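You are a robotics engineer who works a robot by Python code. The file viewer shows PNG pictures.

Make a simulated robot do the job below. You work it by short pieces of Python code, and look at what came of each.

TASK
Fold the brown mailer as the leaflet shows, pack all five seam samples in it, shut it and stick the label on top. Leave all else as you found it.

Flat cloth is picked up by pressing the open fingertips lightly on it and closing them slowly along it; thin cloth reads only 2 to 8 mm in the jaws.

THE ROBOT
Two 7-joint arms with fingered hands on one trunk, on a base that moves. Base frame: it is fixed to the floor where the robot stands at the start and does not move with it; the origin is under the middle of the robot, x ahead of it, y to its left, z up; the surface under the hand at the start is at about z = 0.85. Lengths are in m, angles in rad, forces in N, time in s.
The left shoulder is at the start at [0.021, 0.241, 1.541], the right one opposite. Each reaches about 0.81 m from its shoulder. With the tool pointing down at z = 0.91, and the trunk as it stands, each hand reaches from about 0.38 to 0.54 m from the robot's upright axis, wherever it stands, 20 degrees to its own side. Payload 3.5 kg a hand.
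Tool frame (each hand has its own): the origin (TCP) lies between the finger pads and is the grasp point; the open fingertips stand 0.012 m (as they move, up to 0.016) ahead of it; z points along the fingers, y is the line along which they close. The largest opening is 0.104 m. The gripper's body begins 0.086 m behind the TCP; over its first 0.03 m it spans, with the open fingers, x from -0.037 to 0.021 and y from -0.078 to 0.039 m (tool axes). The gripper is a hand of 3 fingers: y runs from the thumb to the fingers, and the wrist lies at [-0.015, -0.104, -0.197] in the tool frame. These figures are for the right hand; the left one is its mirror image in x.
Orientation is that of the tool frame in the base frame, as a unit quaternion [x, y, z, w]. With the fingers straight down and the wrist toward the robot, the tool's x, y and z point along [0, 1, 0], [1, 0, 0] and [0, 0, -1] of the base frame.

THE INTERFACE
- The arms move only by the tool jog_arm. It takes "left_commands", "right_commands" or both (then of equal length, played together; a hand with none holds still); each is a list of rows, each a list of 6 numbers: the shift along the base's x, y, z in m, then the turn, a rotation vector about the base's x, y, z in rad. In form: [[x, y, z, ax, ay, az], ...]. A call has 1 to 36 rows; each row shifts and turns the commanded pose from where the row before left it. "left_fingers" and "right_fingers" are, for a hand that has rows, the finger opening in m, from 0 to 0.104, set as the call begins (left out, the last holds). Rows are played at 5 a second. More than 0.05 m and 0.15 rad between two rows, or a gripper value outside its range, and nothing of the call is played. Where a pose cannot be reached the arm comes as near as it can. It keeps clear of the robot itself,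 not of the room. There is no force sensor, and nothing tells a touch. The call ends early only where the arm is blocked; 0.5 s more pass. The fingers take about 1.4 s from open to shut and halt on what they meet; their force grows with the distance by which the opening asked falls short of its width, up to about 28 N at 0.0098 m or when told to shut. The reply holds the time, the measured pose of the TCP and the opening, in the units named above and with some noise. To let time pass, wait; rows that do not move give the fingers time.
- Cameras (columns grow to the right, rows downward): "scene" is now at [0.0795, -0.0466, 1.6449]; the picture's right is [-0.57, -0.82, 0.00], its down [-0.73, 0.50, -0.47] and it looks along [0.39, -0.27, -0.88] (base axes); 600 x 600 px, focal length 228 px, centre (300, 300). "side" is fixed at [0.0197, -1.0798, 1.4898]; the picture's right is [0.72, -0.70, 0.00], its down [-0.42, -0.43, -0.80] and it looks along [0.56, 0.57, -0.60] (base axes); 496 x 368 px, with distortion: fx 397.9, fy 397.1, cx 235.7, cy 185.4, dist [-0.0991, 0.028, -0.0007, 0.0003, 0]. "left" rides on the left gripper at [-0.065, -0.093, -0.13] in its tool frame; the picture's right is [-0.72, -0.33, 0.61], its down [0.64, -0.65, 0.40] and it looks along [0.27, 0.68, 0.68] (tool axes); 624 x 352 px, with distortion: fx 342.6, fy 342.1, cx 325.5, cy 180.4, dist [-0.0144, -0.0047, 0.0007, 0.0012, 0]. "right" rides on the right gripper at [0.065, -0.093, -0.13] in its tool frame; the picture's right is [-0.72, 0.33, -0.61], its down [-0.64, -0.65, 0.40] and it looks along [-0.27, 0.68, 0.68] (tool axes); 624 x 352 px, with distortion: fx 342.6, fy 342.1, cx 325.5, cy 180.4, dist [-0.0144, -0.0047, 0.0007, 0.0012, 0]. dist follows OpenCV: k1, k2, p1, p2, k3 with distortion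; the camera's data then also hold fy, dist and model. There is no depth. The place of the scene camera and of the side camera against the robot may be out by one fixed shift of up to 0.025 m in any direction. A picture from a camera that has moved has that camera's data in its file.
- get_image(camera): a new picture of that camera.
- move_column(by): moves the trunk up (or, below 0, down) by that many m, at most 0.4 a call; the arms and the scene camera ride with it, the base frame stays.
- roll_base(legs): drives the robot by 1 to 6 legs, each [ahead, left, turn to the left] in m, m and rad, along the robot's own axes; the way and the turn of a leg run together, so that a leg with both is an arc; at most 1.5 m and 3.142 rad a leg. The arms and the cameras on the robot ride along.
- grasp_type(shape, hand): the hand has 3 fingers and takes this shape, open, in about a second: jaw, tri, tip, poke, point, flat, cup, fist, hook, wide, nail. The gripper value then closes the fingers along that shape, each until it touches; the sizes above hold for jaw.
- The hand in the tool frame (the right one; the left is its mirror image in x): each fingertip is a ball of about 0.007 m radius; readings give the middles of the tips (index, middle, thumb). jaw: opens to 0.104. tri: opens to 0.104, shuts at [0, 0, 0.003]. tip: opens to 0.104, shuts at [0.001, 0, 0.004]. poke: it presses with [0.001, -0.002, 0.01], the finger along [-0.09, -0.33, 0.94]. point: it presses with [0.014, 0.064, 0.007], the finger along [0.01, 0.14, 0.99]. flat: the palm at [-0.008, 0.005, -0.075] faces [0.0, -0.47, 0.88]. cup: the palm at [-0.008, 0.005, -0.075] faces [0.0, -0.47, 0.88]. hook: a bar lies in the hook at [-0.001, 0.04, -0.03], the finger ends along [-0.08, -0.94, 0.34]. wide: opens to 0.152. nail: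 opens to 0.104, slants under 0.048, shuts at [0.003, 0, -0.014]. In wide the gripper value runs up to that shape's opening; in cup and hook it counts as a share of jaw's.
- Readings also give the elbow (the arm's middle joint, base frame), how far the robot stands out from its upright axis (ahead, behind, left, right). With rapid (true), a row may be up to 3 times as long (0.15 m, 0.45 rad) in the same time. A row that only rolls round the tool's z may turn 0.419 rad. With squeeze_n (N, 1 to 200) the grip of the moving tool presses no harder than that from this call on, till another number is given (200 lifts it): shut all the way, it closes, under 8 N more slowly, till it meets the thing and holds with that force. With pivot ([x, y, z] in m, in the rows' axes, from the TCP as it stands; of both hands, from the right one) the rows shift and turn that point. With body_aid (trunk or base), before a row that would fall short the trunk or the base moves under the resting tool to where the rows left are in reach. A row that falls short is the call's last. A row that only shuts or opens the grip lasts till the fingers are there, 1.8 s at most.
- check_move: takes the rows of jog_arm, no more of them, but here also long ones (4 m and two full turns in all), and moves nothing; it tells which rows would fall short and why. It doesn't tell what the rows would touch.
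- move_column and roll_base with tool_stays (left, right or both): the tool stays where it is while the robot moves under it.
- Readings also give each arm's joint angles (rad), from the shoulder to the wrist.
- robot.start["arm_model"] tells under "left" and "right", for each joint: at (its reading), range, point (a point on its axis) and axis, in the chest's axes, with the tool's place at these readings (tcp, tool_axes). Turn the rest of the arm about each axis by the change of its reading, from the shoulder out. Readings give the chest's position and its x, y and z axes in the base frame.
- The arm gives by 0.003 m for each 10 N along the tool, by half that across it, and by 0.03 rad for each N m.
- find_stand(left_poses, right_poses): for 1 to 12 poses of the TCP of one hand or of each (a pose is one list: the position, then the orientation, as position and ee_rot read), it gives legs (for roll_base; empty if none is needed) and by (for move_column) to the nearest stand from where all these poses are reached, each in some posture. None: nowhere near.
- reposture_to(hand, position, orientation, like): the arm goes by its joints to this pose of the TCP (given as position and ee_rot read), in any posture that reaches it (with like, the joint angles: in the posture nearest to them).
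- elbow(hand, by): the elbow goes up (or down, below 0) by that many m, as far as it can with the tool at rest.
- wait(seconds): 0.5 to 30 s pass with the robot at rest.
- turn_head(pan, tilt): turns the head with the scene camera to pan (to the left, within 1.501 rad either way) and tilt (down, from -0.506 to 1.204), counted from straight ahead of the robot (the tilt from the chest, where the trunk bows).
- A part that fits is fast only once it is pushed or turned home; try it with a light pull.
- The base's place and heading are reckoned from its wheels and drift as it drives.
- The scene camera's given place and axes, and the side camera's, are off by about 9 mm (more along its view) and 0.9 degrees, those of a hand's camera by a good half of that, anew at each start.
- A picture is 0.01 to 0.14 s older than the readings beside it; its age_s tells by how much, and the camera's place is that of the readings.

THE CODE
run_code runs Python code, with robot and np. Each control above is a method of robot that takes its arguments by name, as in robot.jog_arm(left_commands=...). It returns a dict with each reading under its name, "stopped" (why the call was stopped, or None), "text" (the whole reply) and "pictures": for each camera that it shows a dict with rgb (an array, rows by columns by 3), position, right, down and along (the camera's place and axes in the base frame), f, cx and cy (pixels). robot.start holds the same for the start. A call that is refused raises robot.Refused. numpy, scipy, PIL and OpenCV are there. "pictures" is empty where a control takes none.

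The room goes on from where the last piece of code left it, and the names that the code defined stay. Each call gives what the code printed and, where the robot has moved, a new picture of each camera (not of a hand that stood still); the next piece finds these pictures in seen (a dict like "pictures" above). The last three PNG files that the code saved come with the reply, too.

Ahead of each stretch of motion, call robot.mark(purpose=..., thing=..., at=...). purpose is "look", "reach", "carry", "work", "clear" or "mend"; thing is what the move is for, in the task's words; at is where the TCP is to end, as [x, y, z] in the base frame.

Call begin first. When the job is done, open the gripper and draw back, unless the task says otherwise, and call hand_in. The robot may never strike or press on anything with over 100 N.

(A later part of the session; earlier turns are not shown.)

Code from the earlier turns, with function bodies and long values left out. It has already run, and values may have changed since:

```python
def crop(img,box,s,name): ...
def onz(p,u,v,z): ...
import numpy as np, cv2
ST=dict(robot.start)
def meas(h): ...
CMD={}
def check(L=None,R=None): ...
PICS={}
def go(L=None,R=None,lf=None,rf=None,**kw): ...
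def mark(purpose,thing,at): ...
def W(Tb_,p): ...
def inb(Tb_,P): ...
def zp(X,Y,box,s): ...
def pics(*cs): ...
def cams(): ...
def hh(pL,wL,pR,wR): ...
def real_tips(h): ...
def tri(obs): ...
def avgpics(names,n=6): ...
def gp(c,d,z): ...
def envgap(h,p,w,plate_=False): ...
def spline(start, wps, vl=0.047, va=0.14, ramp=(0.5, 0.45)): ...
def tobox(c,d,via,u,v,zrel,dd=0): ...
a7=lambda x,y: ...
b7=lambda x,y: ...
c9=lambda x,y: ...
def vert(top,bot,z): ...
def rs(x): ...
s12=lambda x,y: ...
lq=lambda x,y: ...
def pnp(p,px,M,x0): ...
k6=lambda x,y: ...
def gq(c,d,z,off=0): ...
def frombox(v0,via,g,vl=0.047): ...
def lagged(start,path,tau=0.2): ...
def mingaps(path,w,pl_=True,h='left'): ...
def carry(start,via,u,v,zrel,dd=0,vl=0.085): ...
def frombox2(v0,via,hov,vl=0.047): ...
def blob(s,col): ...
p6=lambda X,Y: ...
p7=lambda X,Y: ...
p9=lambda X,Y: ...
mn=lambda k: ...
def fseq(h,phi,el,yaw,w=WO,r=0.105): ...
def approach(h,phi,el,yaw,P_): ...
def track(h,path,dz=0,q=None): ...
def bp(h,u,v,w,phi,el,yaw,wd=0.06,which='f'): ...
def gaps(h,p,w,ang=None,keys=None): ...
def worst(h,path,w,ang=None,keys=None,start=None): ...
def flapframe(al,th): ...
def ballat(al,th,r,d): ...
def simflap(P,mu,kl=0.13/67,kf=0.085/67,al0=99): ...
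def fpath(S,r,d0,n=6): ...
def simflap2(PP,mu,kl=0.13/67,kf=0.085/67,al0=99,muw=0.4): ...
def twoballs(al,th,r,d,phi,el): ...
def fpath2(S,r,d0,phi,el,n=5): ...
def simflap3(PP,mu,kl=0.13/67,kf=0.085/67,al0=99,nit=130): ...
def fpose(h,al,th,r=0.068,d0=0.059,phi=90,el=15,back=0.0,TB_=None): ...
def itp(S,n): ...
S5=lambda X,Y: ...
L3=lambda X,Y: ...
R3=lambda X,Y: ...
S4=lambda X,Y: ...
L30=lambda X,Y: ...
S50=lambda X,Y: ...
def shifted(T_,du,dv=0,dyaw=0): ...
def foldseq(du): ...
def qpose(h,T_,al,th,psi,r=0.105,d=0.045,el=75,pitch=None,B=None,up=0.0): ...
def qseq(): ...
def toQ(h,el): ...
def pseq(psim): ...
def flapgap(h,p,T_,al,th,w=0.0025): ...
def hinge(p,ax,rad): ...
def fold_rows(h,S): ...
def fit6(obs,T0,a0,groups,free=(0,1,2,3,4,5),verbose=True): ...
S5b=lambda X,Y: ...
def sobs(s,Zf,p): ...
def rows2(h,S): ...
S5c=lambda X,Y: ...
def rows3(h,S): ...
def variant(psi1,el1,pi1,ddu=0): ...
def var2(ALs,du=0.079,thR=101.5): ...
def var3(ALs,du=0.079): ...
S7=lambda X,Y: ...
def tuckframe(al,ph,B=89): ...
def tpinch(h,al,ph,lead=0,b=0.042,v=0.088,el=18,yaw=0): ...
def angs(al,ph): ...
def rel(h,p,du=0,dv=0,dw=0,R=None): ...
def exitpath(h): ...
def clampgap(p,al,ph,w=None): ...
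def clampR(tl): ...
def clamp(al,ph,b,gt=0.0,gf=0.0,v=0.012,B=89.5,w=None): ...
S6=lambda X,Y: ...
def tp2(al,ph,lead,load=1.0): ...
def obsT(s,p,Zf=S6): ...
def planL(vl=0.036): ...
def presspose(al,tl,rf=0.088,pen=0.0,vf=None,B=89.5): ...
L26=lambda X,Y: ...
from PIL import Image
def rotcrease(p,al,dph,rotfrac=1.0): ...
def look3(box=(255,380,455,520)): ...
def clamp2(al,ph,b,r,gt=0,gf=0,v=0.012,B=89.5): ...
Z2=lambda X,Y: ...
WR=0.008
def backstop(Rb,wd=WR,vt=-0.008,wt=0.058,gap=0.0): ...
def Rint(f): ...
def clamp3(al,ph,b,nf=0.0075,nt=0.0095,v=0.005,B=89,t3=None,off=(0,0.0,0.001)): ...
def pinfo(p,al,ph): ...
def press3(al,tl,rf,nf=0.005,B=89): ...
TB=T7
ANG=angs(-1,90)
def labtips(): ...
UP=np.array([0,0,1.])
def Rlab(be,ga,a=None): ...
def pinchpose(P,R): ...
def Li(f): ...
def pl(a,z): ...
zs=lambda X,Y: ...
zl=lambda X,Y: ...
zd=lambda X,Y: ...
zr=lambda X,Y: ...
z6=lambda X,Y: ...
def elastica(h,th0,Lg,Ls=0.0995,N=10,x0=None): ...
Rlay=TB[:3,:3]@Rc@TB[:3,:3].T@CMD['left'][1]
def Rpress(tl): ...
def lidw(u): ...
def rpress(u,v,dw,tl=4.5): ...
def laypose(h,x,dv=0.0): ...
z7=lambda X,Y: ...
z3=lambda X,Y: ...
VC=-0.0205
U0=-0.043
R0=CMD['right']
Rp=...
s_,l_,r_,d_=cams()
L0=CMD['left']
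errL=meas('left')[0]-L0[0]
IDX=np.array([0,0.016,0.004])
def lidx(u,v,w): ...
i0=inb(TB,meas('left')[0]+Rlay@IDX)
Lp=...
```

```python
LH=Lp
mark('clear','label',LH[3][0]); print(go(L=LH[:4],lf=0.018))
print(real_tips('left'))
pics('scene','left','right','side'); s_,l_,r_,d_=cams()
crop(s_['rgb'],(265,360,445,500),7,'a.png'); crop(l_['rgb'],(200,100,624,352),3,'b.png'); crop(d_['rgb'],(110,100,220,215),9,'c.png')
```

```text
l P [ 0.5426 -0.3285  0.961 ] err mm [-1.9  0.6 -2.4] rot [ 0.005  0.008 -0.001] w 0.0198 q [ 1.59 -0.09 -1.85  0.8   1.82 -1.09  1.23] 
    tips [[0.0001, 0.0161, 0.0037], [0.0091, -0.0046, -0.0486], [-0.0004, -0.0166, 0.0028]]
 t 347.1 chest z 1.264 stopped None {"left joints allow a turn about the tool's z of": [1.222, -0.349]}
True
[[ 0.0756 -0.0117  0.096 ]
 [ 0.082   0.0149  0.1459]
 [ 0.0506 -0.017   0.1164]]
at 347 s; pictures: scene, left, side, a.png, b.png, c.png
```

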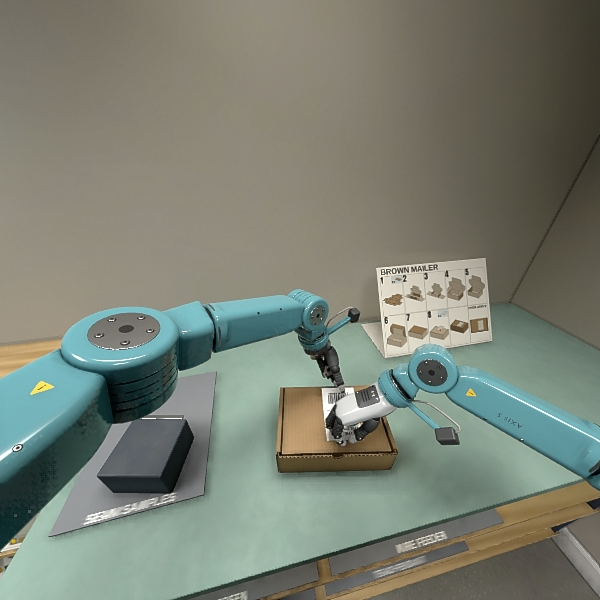

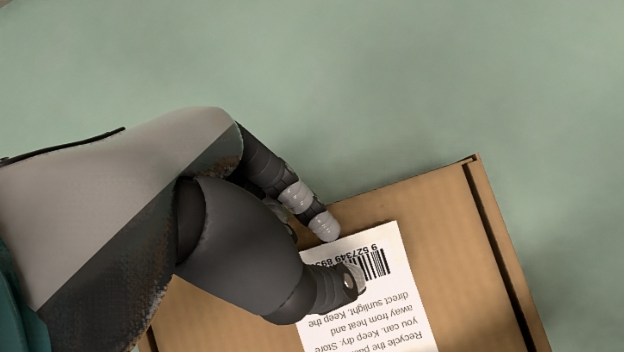

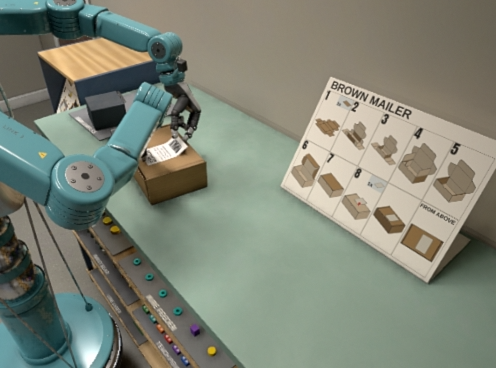

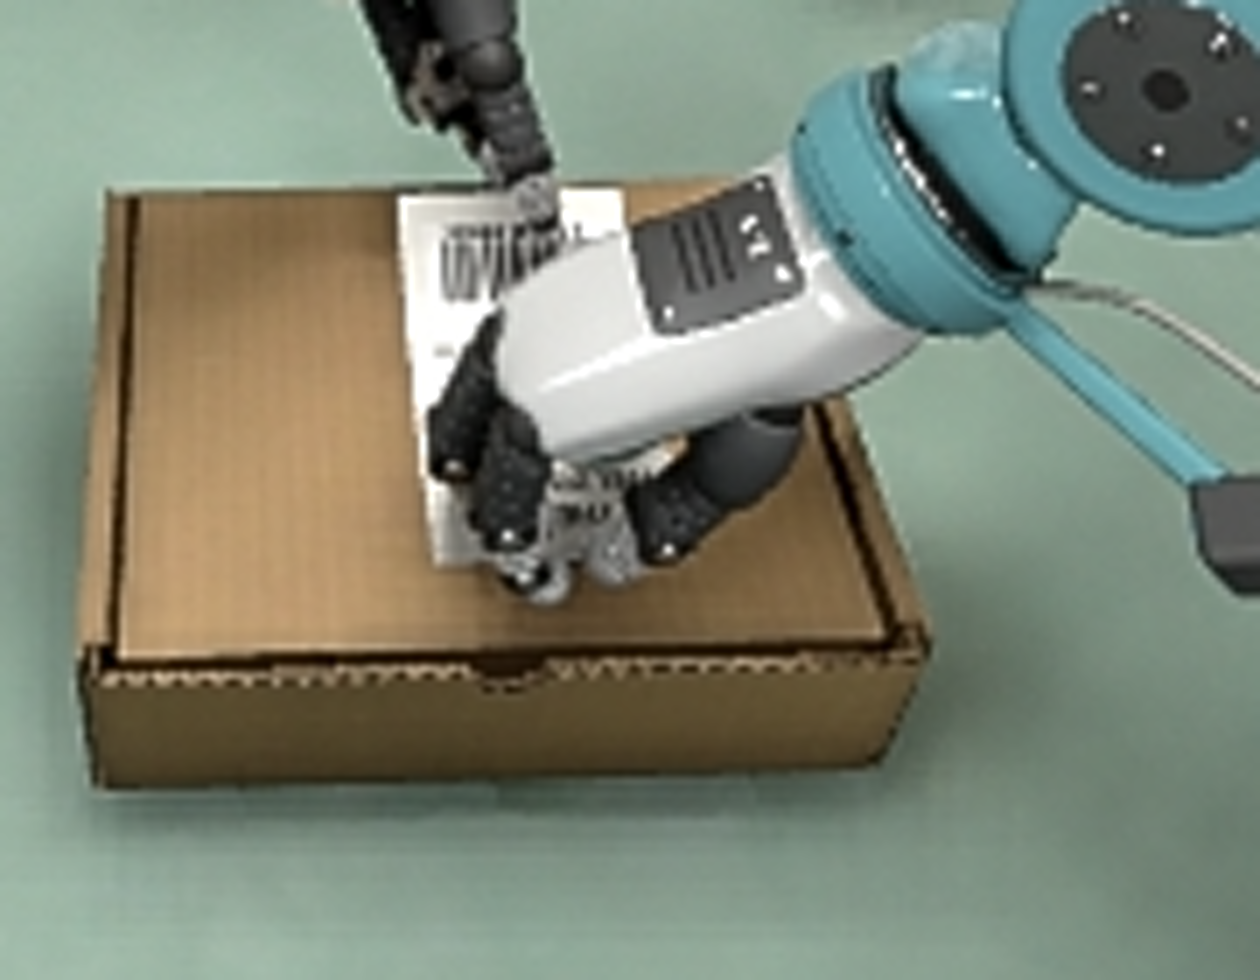

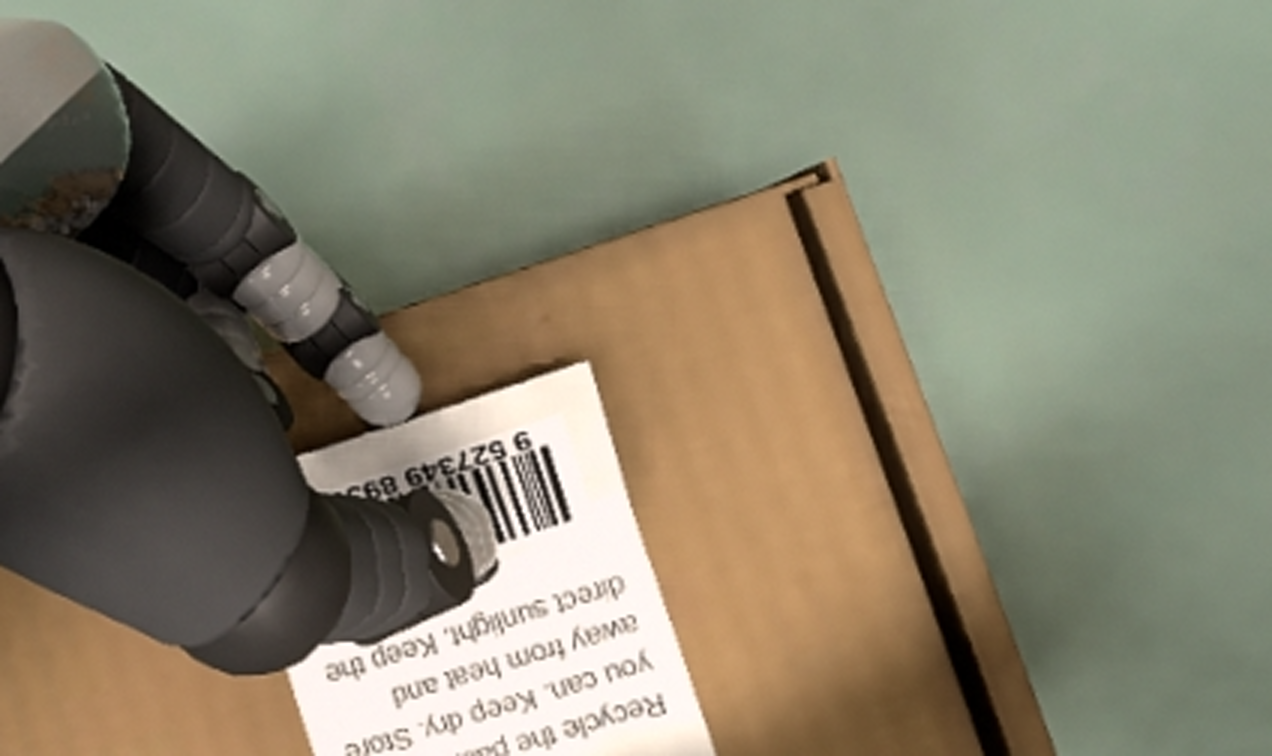

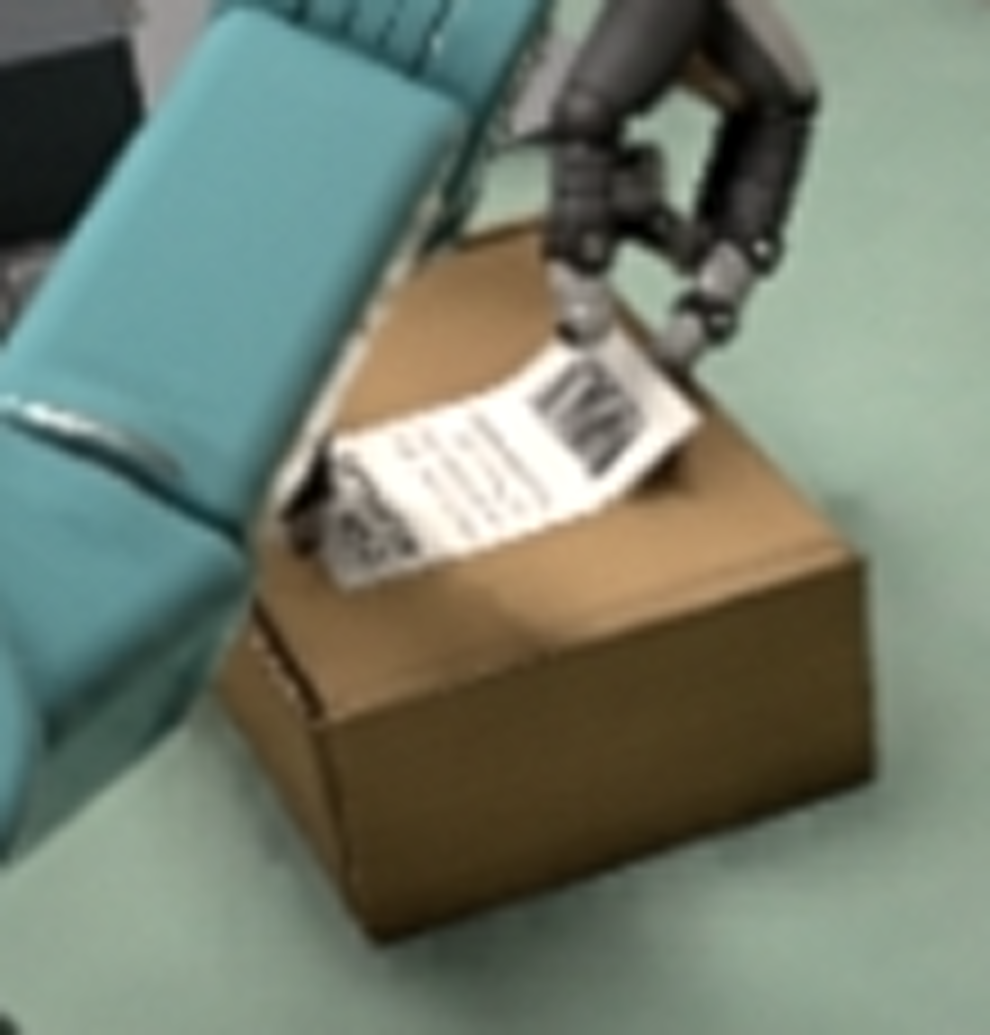

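```python
print('R err',(meas('right')[0]-CMD['right'][0]).round(4),ST['right_fingertips'],real_tips('right'))
avgpics(['left','right','scene','side'],4); s_,l_,r_,d_=cams(); KEEP42=(s_,l_,r_,d_)
obs=[(s_,z7(108,192),'B',(0.156,0.1195,-0.0025)),(s_,z7(98,786),'F',(-0.0775,0.119,-0.0025)),(s_,z7(880,765),'F',(-0.0775,-0.119,-0.0025)),(s_,z7(83,675),'F',(-0.156,0.1195,-0.0025)),(s_,z7(930,650),'F',(-0.156,-0.1195,-0.0025))]
T9,A9=fit6(obs,TB,ANG,[],free=(0,1,5))
zb=lambda X,Y:zp(X,Y,(200,100),3); zd2=lambda X,Y:zp(X,Y,(110,100),9)
X,e=tri([(s_,z7(622,188)),(l_,zb(590,362)),(d_,zd2(703,415))]); print('FR',inb(TB,X).round(4),inb(T9,X).round(4),np.round(e,4))
for nm,px in[('NL',(436,565)),('lidFL',(118,657)),('lidFR',(883,640)),('lidBL',(140,198))]: print(nm,inb(T9,onz(s_,*z7(*px),0.9287)).round(4))
crop(r_['rgb'],(200,100,560,352),3,'a.png'); crop(l_['rgb'],(280,190,400,300),9,'b.png'); crop(d_['rgb'],(150,115,205,170),18,'c.png')
```

```text
R err [0.0005 0.002  0.0024] [[0.0059, 0.0109, 0.0045], [-0.0113, 0.0116, 0.0047], [-0.0001, -0.0086, 0.0023]] [[-0.0489 -0.0072  0.0831]
 [-0.0317 -0.0066  0.083 ]
 [-0.043  -0.0269  0.0837]]
du dv dw(mm) roll pitch yaw [18.1  7.2  0.   0.   0.   1.8] {} res [2.2 0.4 1.3 1.1 1. ]
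FR [ 0.0727 -0.0506  0.0976] [ 0.0527 -0.0596  0.0976] [0.0024 0.003  0.0019]
NL [-0.0568  0.0172  0.0762]
lidFL [-0.0787  0.1098  0.0762]
lidFR [-0.081  -0.1066  0.0762]
lidBL [0.0734 0.1081 0.0762]
at 347 s; pictures: a.png, b.png, c.png
```

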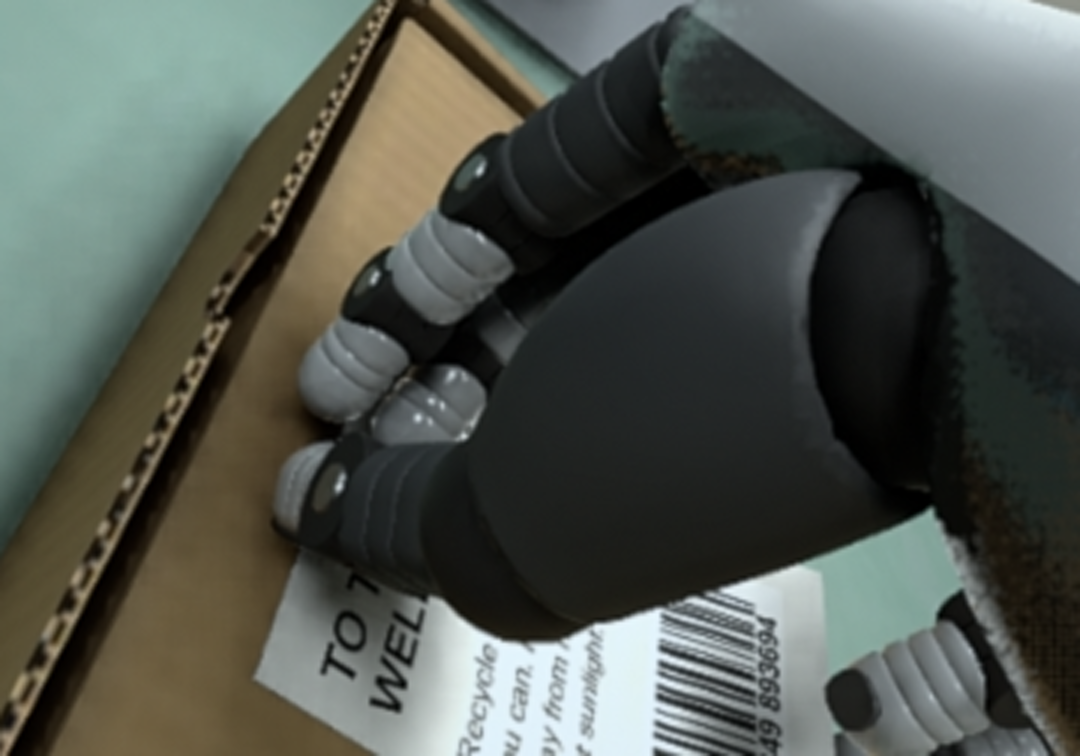

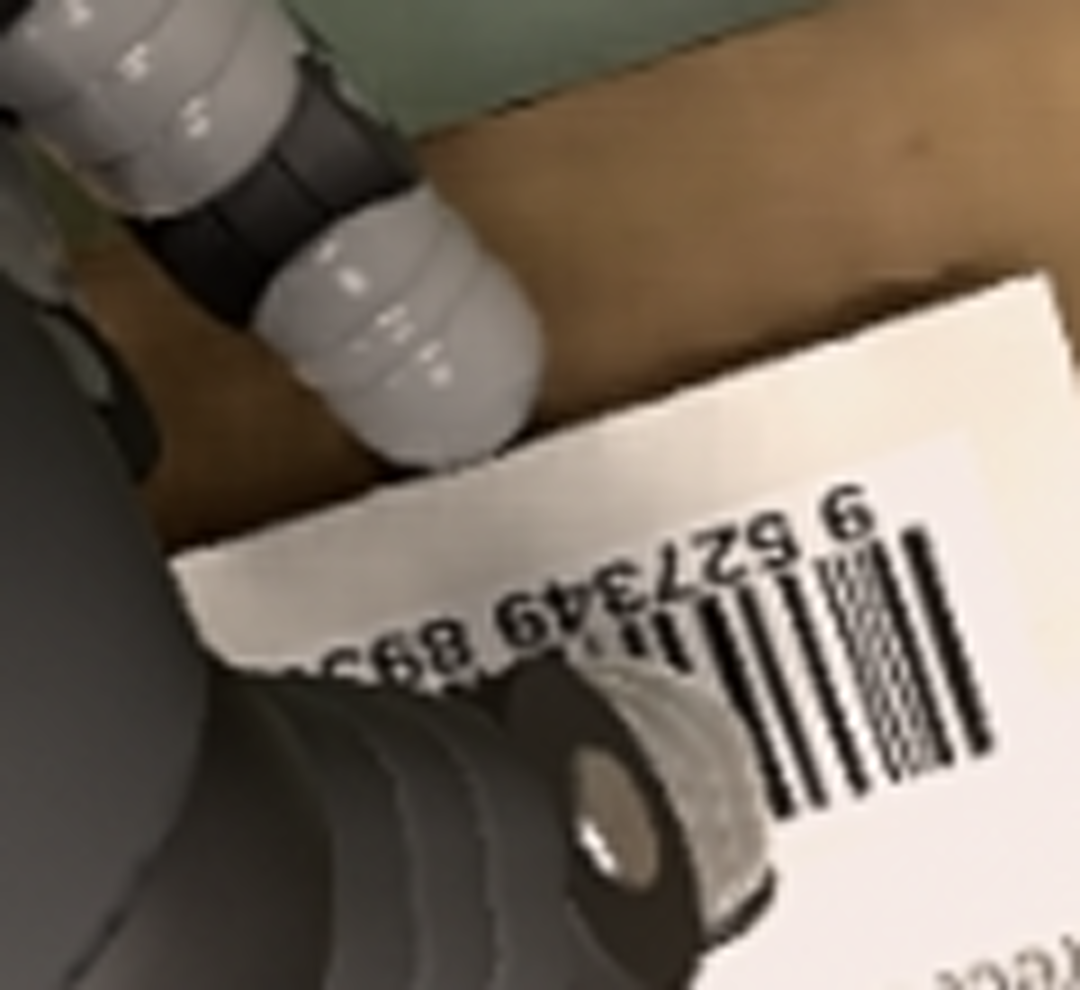

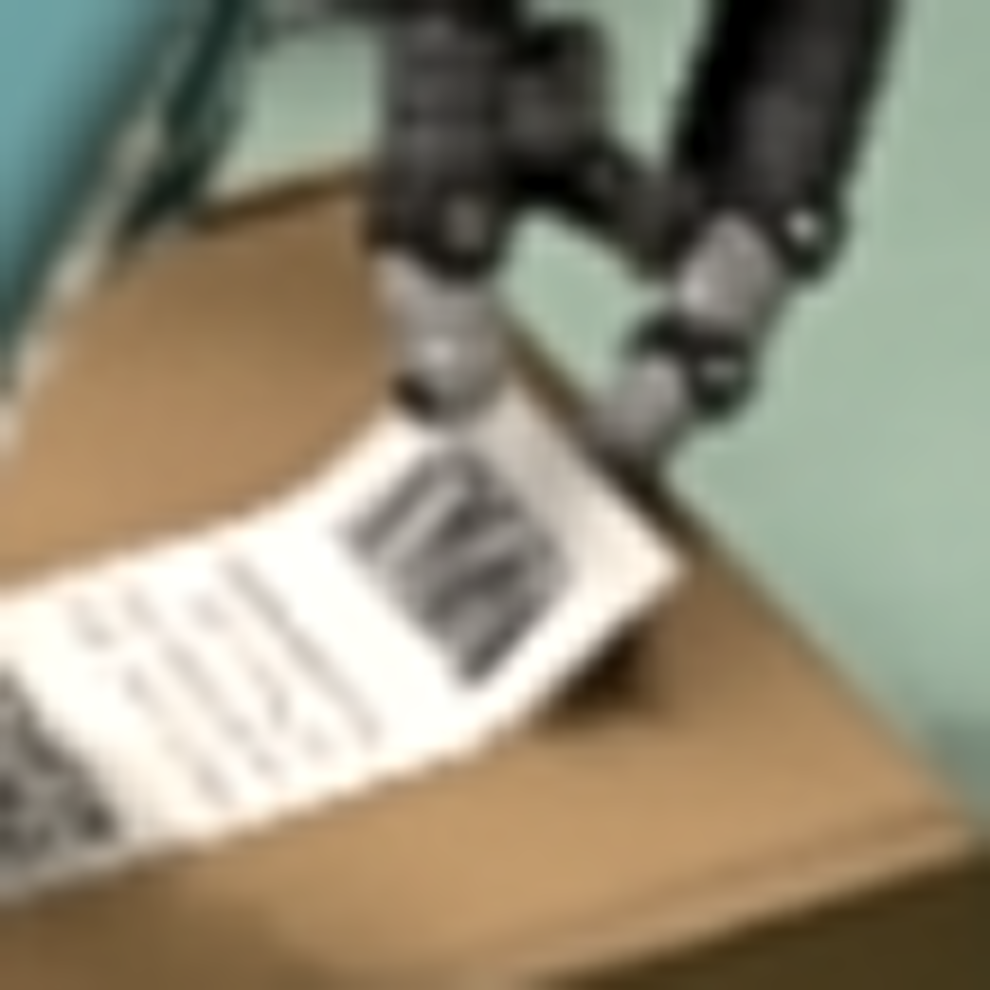

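```python
TB=T9; YB=np.degrees(np.arctan2(TB[1,0],TB[0,0]))
L0=CMD['left']; R0=CMD['right']
Lp=[L0,(L0[0]+TB[:3,:3]@[0.007,0,0],L0[1]),(L0[0]+TB[:3,:3]@[0.016,0,0.001],L0[1])]; Rp=[(R0[0]-0.002*UP,R0[1])]*3
if check(L=Lp,R=Rp):
    mark('clear','label',Lp[-1][0]); print(go(L=Lp,R=Rp))
print(real_tips('left'),real_tips('right'))
avgpics(['left','right','scene','side'],2); s_,l_,r_,d_=cams(); KEEP43=(s_,l_,r_,d_)
crop(s_['rgb'],(265,360,445,500),7,'a.png'); crop(l_['rgb'],(200,100,624,352),3,'b.png'); crop(d_['rgb'],(120,100,230,215),9,'c.png')
```

```text
check(3 rows/1): every row is in reach
 l P [ 0.5575 -0.3339  0.9633] err mm [-2.5 -0.9 -1.1] rot [ 0.005  0.005 -0.   ] w 0.0198 q [ 1.54 -0.17 -1.77  0.6   1.78 -1.16  1.11] 
    tips [[0.0001, 0.0161, 0.0037], [0.0091, -0.0046, -0.0486], [-0.0004, -0.0166, 0.0028]]
 r P [ 0.4378 -0.3024  0.9412] err mm [1.  3.9 6.4] rot [ 0.002 -0.005 -0.003] w 0.0093 q [ 0.9   0.69 -1.    1.8  -1.66  1.13  2.42] 
    tips [[0.0059, 0.0109, 0.0045], [-0.0109, 0.0111, 0.0038], [0.0, -0.0125, 0.0031]]
 t 349.1 chest z 1.2639 stopped None {"left joints allow a turn about the tool's z of": [1.047, -0.175], "right joints allow a turn about the tool's z of": [0.873, -1.222]}
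True
[[ 0.0727 -0.0223  0.0983]
 [ 0.0798  0.0041  0.1483]
 [ 0.0475 -0.0269  0.1187]] [[-0.0674 -0.0103  0.0851]
 [-0.0506 -0.0108  0.0859]
 [-0.0623 -0.034   0.0846]]
at 349 s; pictures: scene, left, side, a.png, b.png, c.png
```

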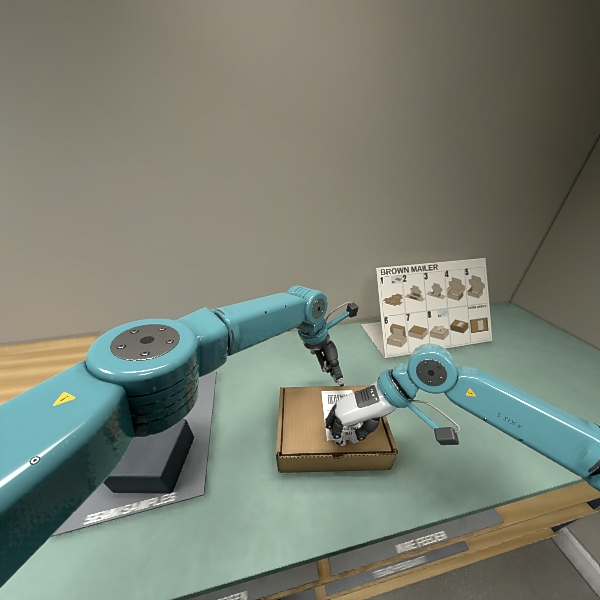

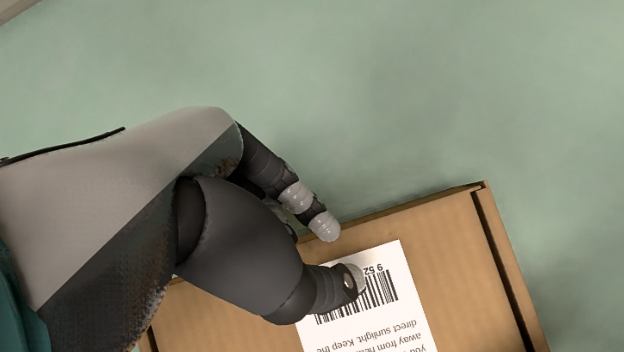

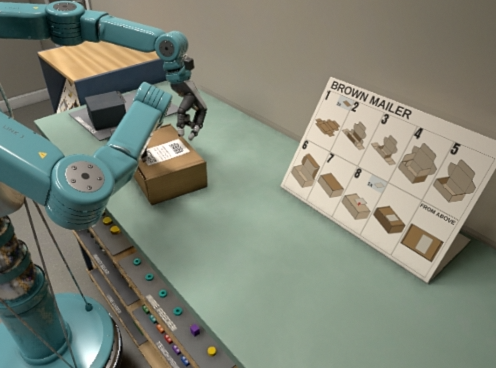

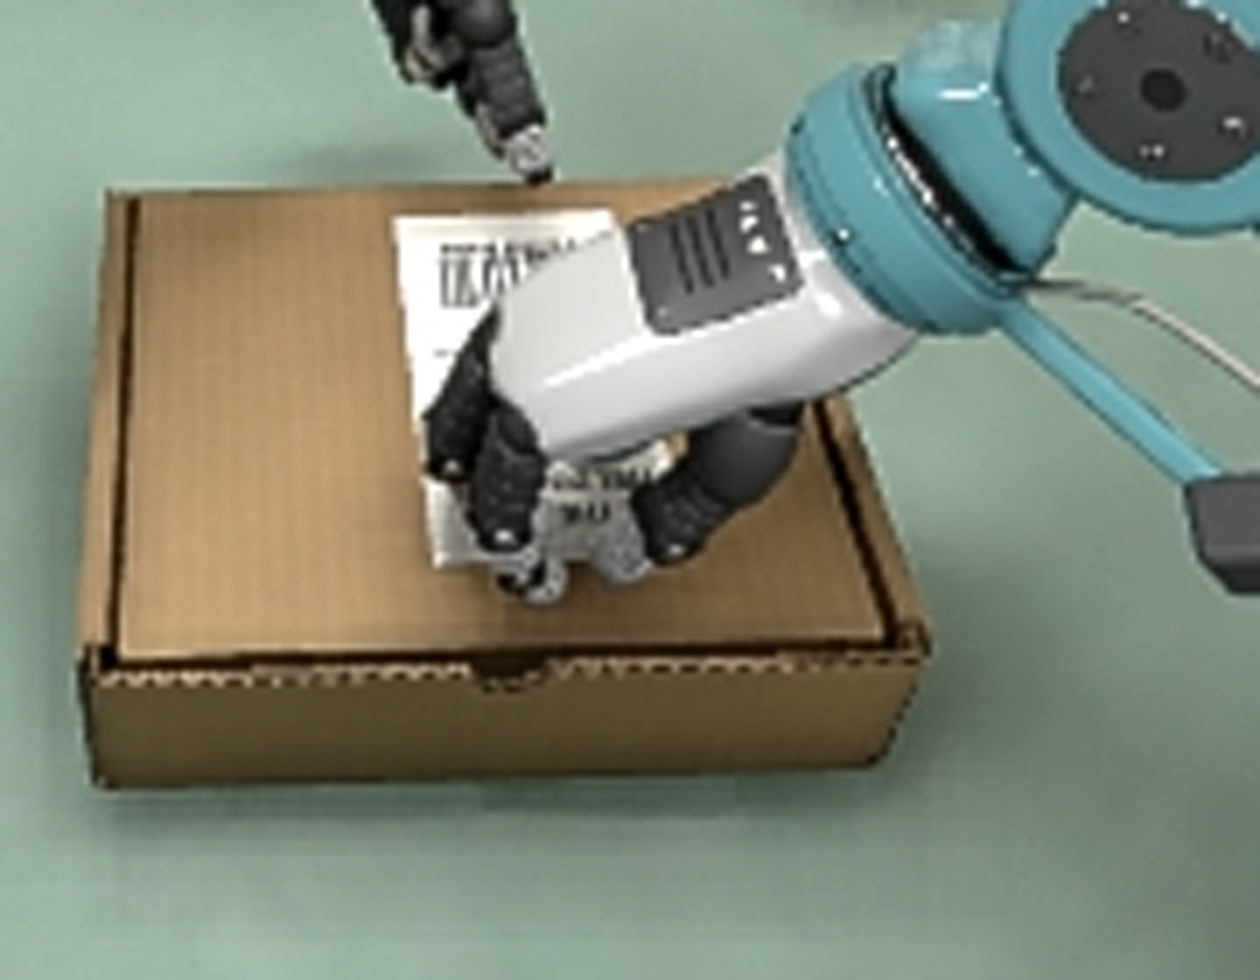

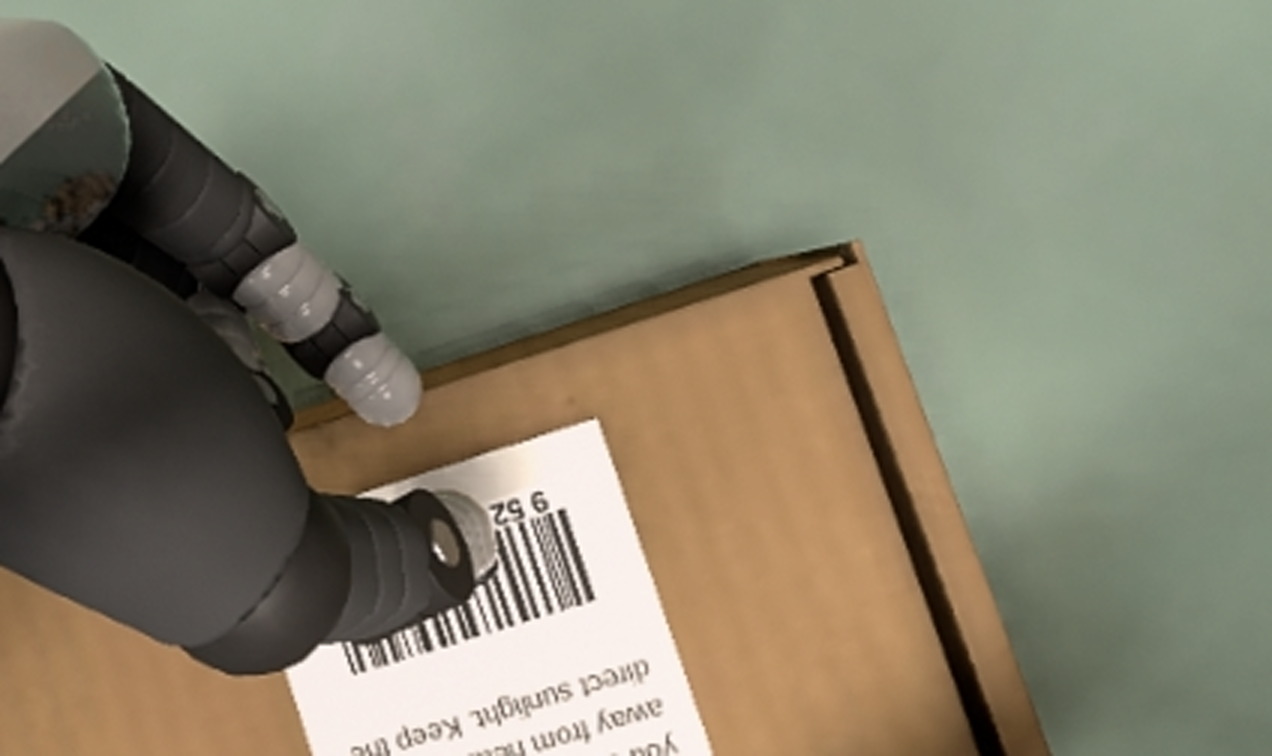

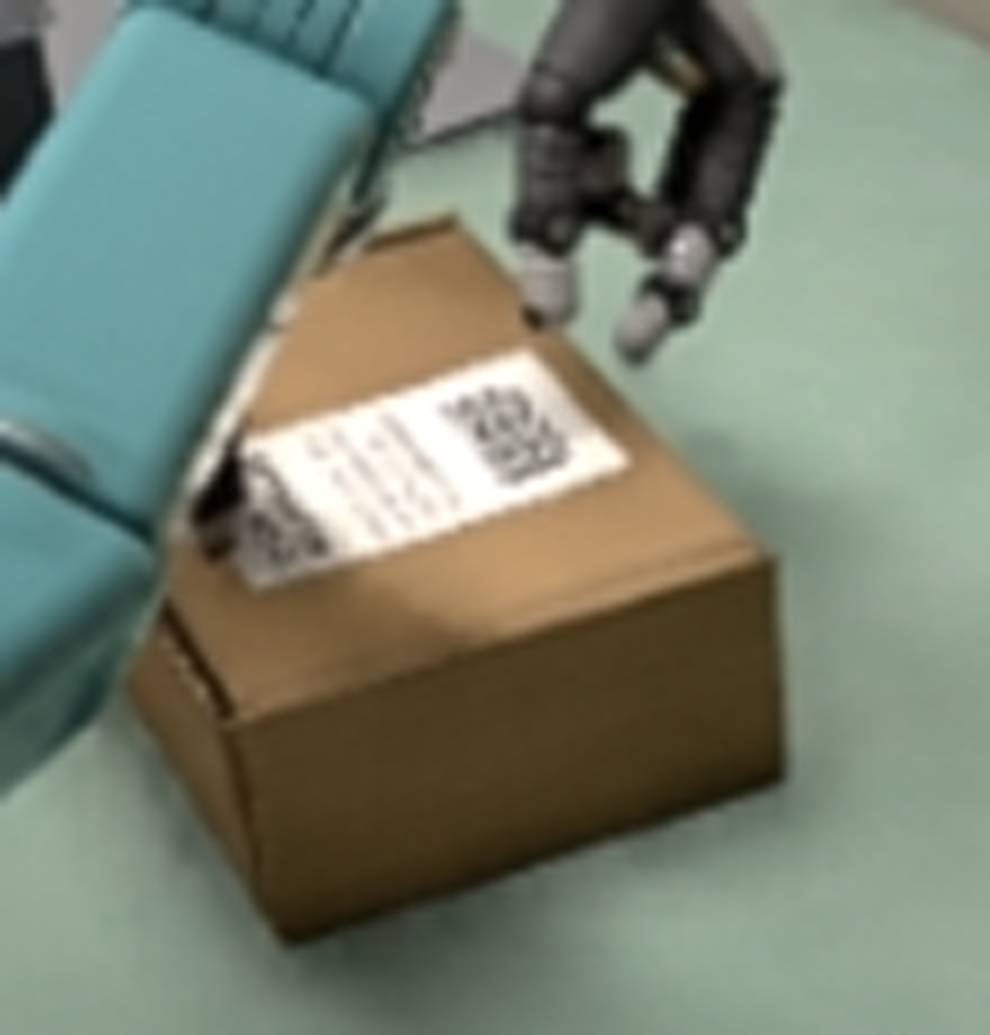

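```python
import inspect
avgpics(['scene','side','left','right'],5)
crop(PICS['scene']['rgb'],(265,360,445,500),7,'a.png')
crop(PICS['side']['rgb'],(120,100,230,215),9,'b.png')
im=np.vstack([PICS['left']['rgb'],PICS['right']['rgb']])
Image.fromarray(cv2.resize(im,None,fx=1.8,fy=1.8,interpolation=cv2.INTER_CUBIC)).save('c.png')
print(real_tips('left'),real_tips('right'))
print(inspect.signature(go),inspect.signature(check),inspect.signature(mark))
print(errL, IDX)
```

```text
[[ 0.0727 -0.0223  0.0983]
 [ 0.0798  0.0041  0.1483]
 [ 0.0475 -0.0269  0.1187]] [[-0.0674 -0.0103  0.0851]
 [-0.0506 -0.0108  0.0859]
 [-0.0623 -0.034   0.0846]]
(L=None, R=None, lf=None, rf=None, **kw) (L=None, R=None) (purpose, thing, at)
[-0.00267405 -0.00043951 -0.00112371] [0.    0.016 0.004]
at 349 s; pictures: a.png, b.png, c.png
```

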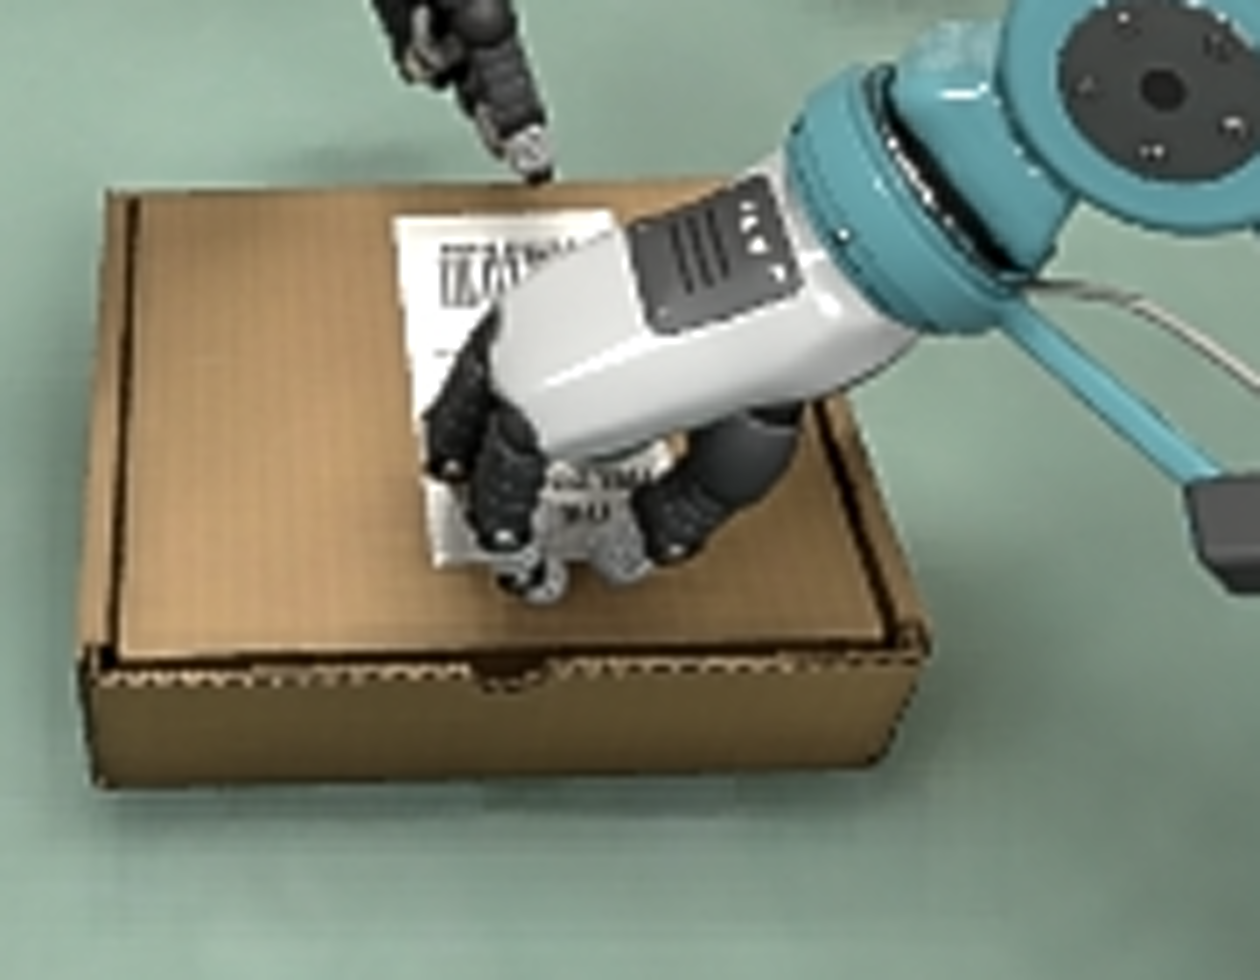

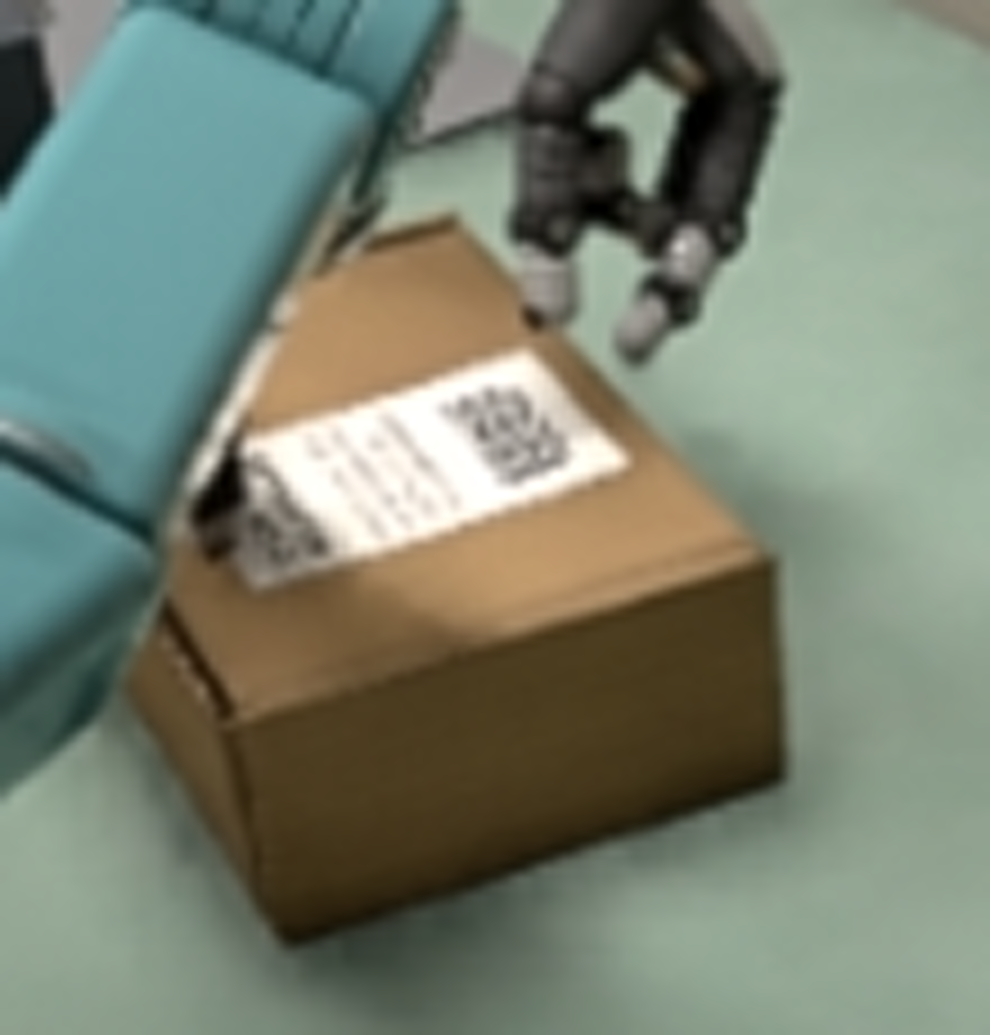

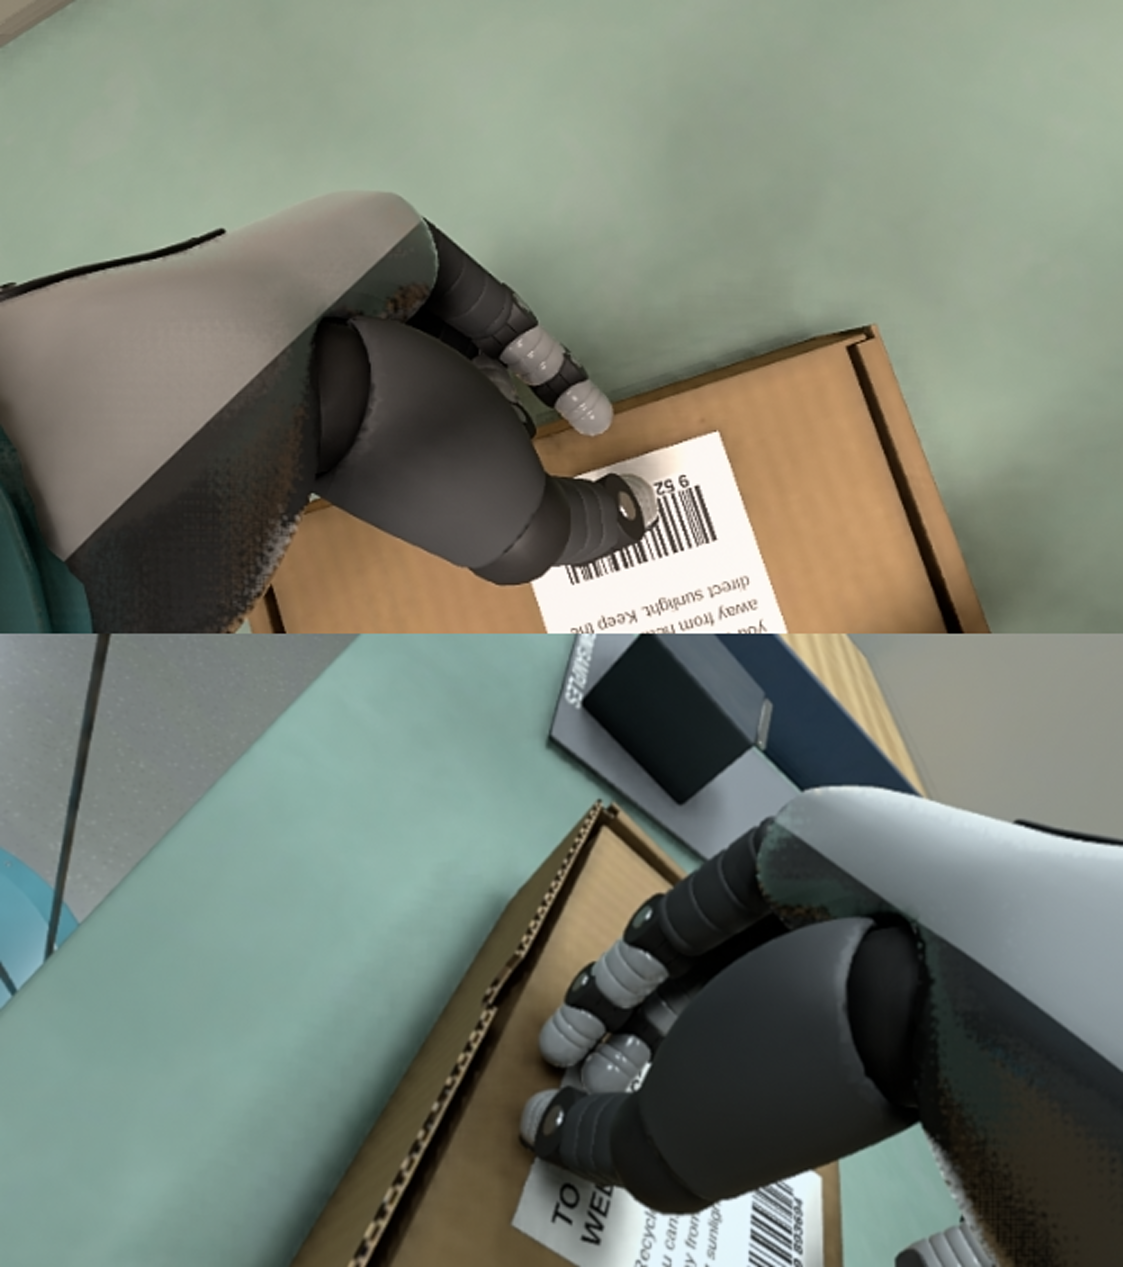

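```python
print('L now',inb(TB,CMD['left'][0]+Rlay@IDX+errL))
wl=[lidx(0.074,0.005,0.106),lidx(0.055,0.055,0.106),lidx(0.040,0.070,0.094),lidx(0.038,0.072,0.0795)]
PL=spline(CMD['left'],wl,vl=0.03,ramp=(0.5,0.3))
for p in PL: print(inb(TB,p[0]+p[1]@IDX+errL).round(4))
Q,e,m=track('left',PL); print(e,m.round(2))
print(worst('left',PL[:-1],0.018))
print('hh',[round(hh(p,0.018,CMD['right'],0.008),3) for p in PL])
print('hh strokes',[round(hh(PL[-1],0.018,rpress(u,VC,-0.003),0.008),3) for u in np.linspace(-0.046,0.045,6)],
      [round(hh(PL[-1],0.018,rpress(u,VC,-0.003,1.9),0.044),3) for u in np.linspace(-0.046,0.045,6)])
print(check(L=PL))
def tipsR(p,w):
    t=[[0.006,0.007+w/2,0.004-0.001*w/0.104],[-0.011,0.007+w/2,0.004],[0,-0.008-w/2,0.003-0.001*w/0.104]]
    return np.array([inb(TB,p[0]+p[1]@np.array(x)) for x in t]).round(4)
print(tipsR(rpress(-0.046,VC,0),0.008),tipsR(rpress(0.045,VC,0),0.008),tipsR(rpress(0.045,VC,0,1.9),0.044))
print(ST['right_fingertips'])
```

```text
L now [ 0.07229183 -0.02210593  0.09823826]
[ 0.0746 -0.0091  0.1032]
[0.0715 0.014  0.106 ]
[0.0618 0.0404 0.106 ]
[0.0476 0.0636 0.1025]
[0.0386 0.0714 0.0879]
[0.038  0.072  0.0795]
3.6765478347609134e-05 [1.47 0.3  0.98 0.65 1.28 0.53 1.73]
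{'B': 9, 'lid': 1, 'sL': 17, 'tL': 13, 'iL': 13, 'dL': 11}
hh [np.float64(0.079), np.float64(0.078), np.float64(0.076), np.float64(0.072), np.float64(0.07), np.float64(0.071)]
hh strokes [np.float64(0.057), np.float64(0.046), np.float64(0.04), np.float64(0.038), np.float64(0.043), np.float64(0.048)] [np.float64(0.048), np.float64(0.036), np.float64(0.028), np.float64(0.026), np.float64(0.032), np.float64(0.037)]
check(6 rows/1): every row is in reach
True
[[-0.052  -0.0092  0.0842]
 [-0.035  -0.0092  0.0841]
 [-0.046  -0.0322  0.0834]] [[ 0.039  -0.0092  0.0863]
 [ 0.056  -0.0092  0.0862]
 [ 0.045  -0.0322  0.0855]] [[ 0.039   0.0086  0.0867]
 [ 0.056   0.0086  0.0863]
 [ 0.045  -0.0504  0.0858]]
[[0.0059, 0.0109, 0.0045], [-0.0109, 0.0111, 0.0038], [0.0, -0.0125, 0.0031]]
at 349 s; pictures: scene, side
```

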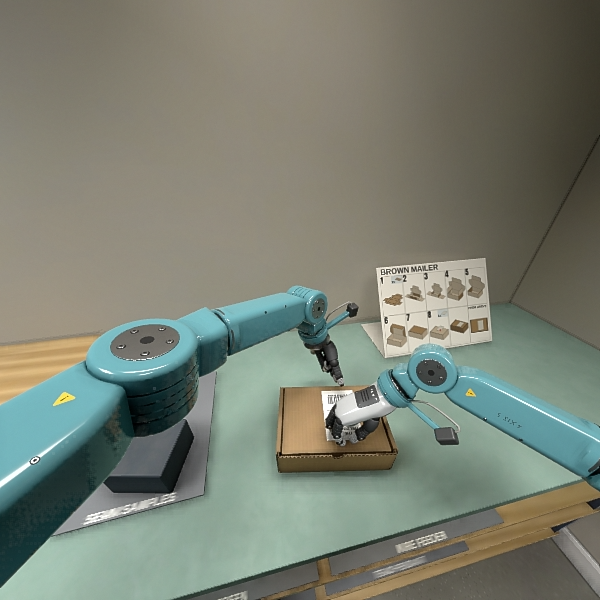

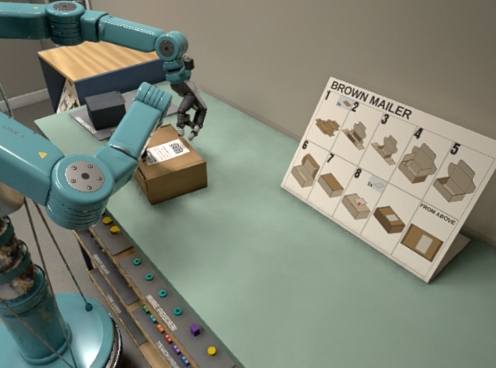

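```python
mark('reach','lid of the brown mailer (hold it still while the label is smoothed)',PL[-1][0])
go(L=PL)
print(real_tips('left'),real_tips('right'))
avgpics(['scene','side'],3)
crop(PICS['scene']['rgb'],(265,360,445,500),7,'a.png')
crop(PICS['side']['rgb'],(120,100,230,215),9,'b.png')
```

```text
l P [ 0.5503 -0.2348  0.9455] err mm [ 0.6 -1.5 -0.2] rot [0.001 0.004 0.001] w 0.0195 q [ 1.52  0.27 -1.73  1.23  1.59 -1.1   1.33] 
    tips [[-0.0007, 0.013, 0.0031], [0.0091, -0.0046, -0.0486], [-0.0004, -0.0166, 0.0028]]
 t 350.8 chest z 1.2644 stopped None {"left joints allow a turn about the tool's z of": [1.571, -0.873]}
[[0.0397 0.0711 0.0831]
 [0.0485 0.0986 0.1305]
 [0.0163 0.0675 0.1009]] [[-0.0673 -0.0103  0.0851]
 [-0.0505 -0.0108  0.0859]
 [-0.0622 -0.0348  0.0858]]
at 351 s; pictures: scene, left, side, a.png, b.png
```

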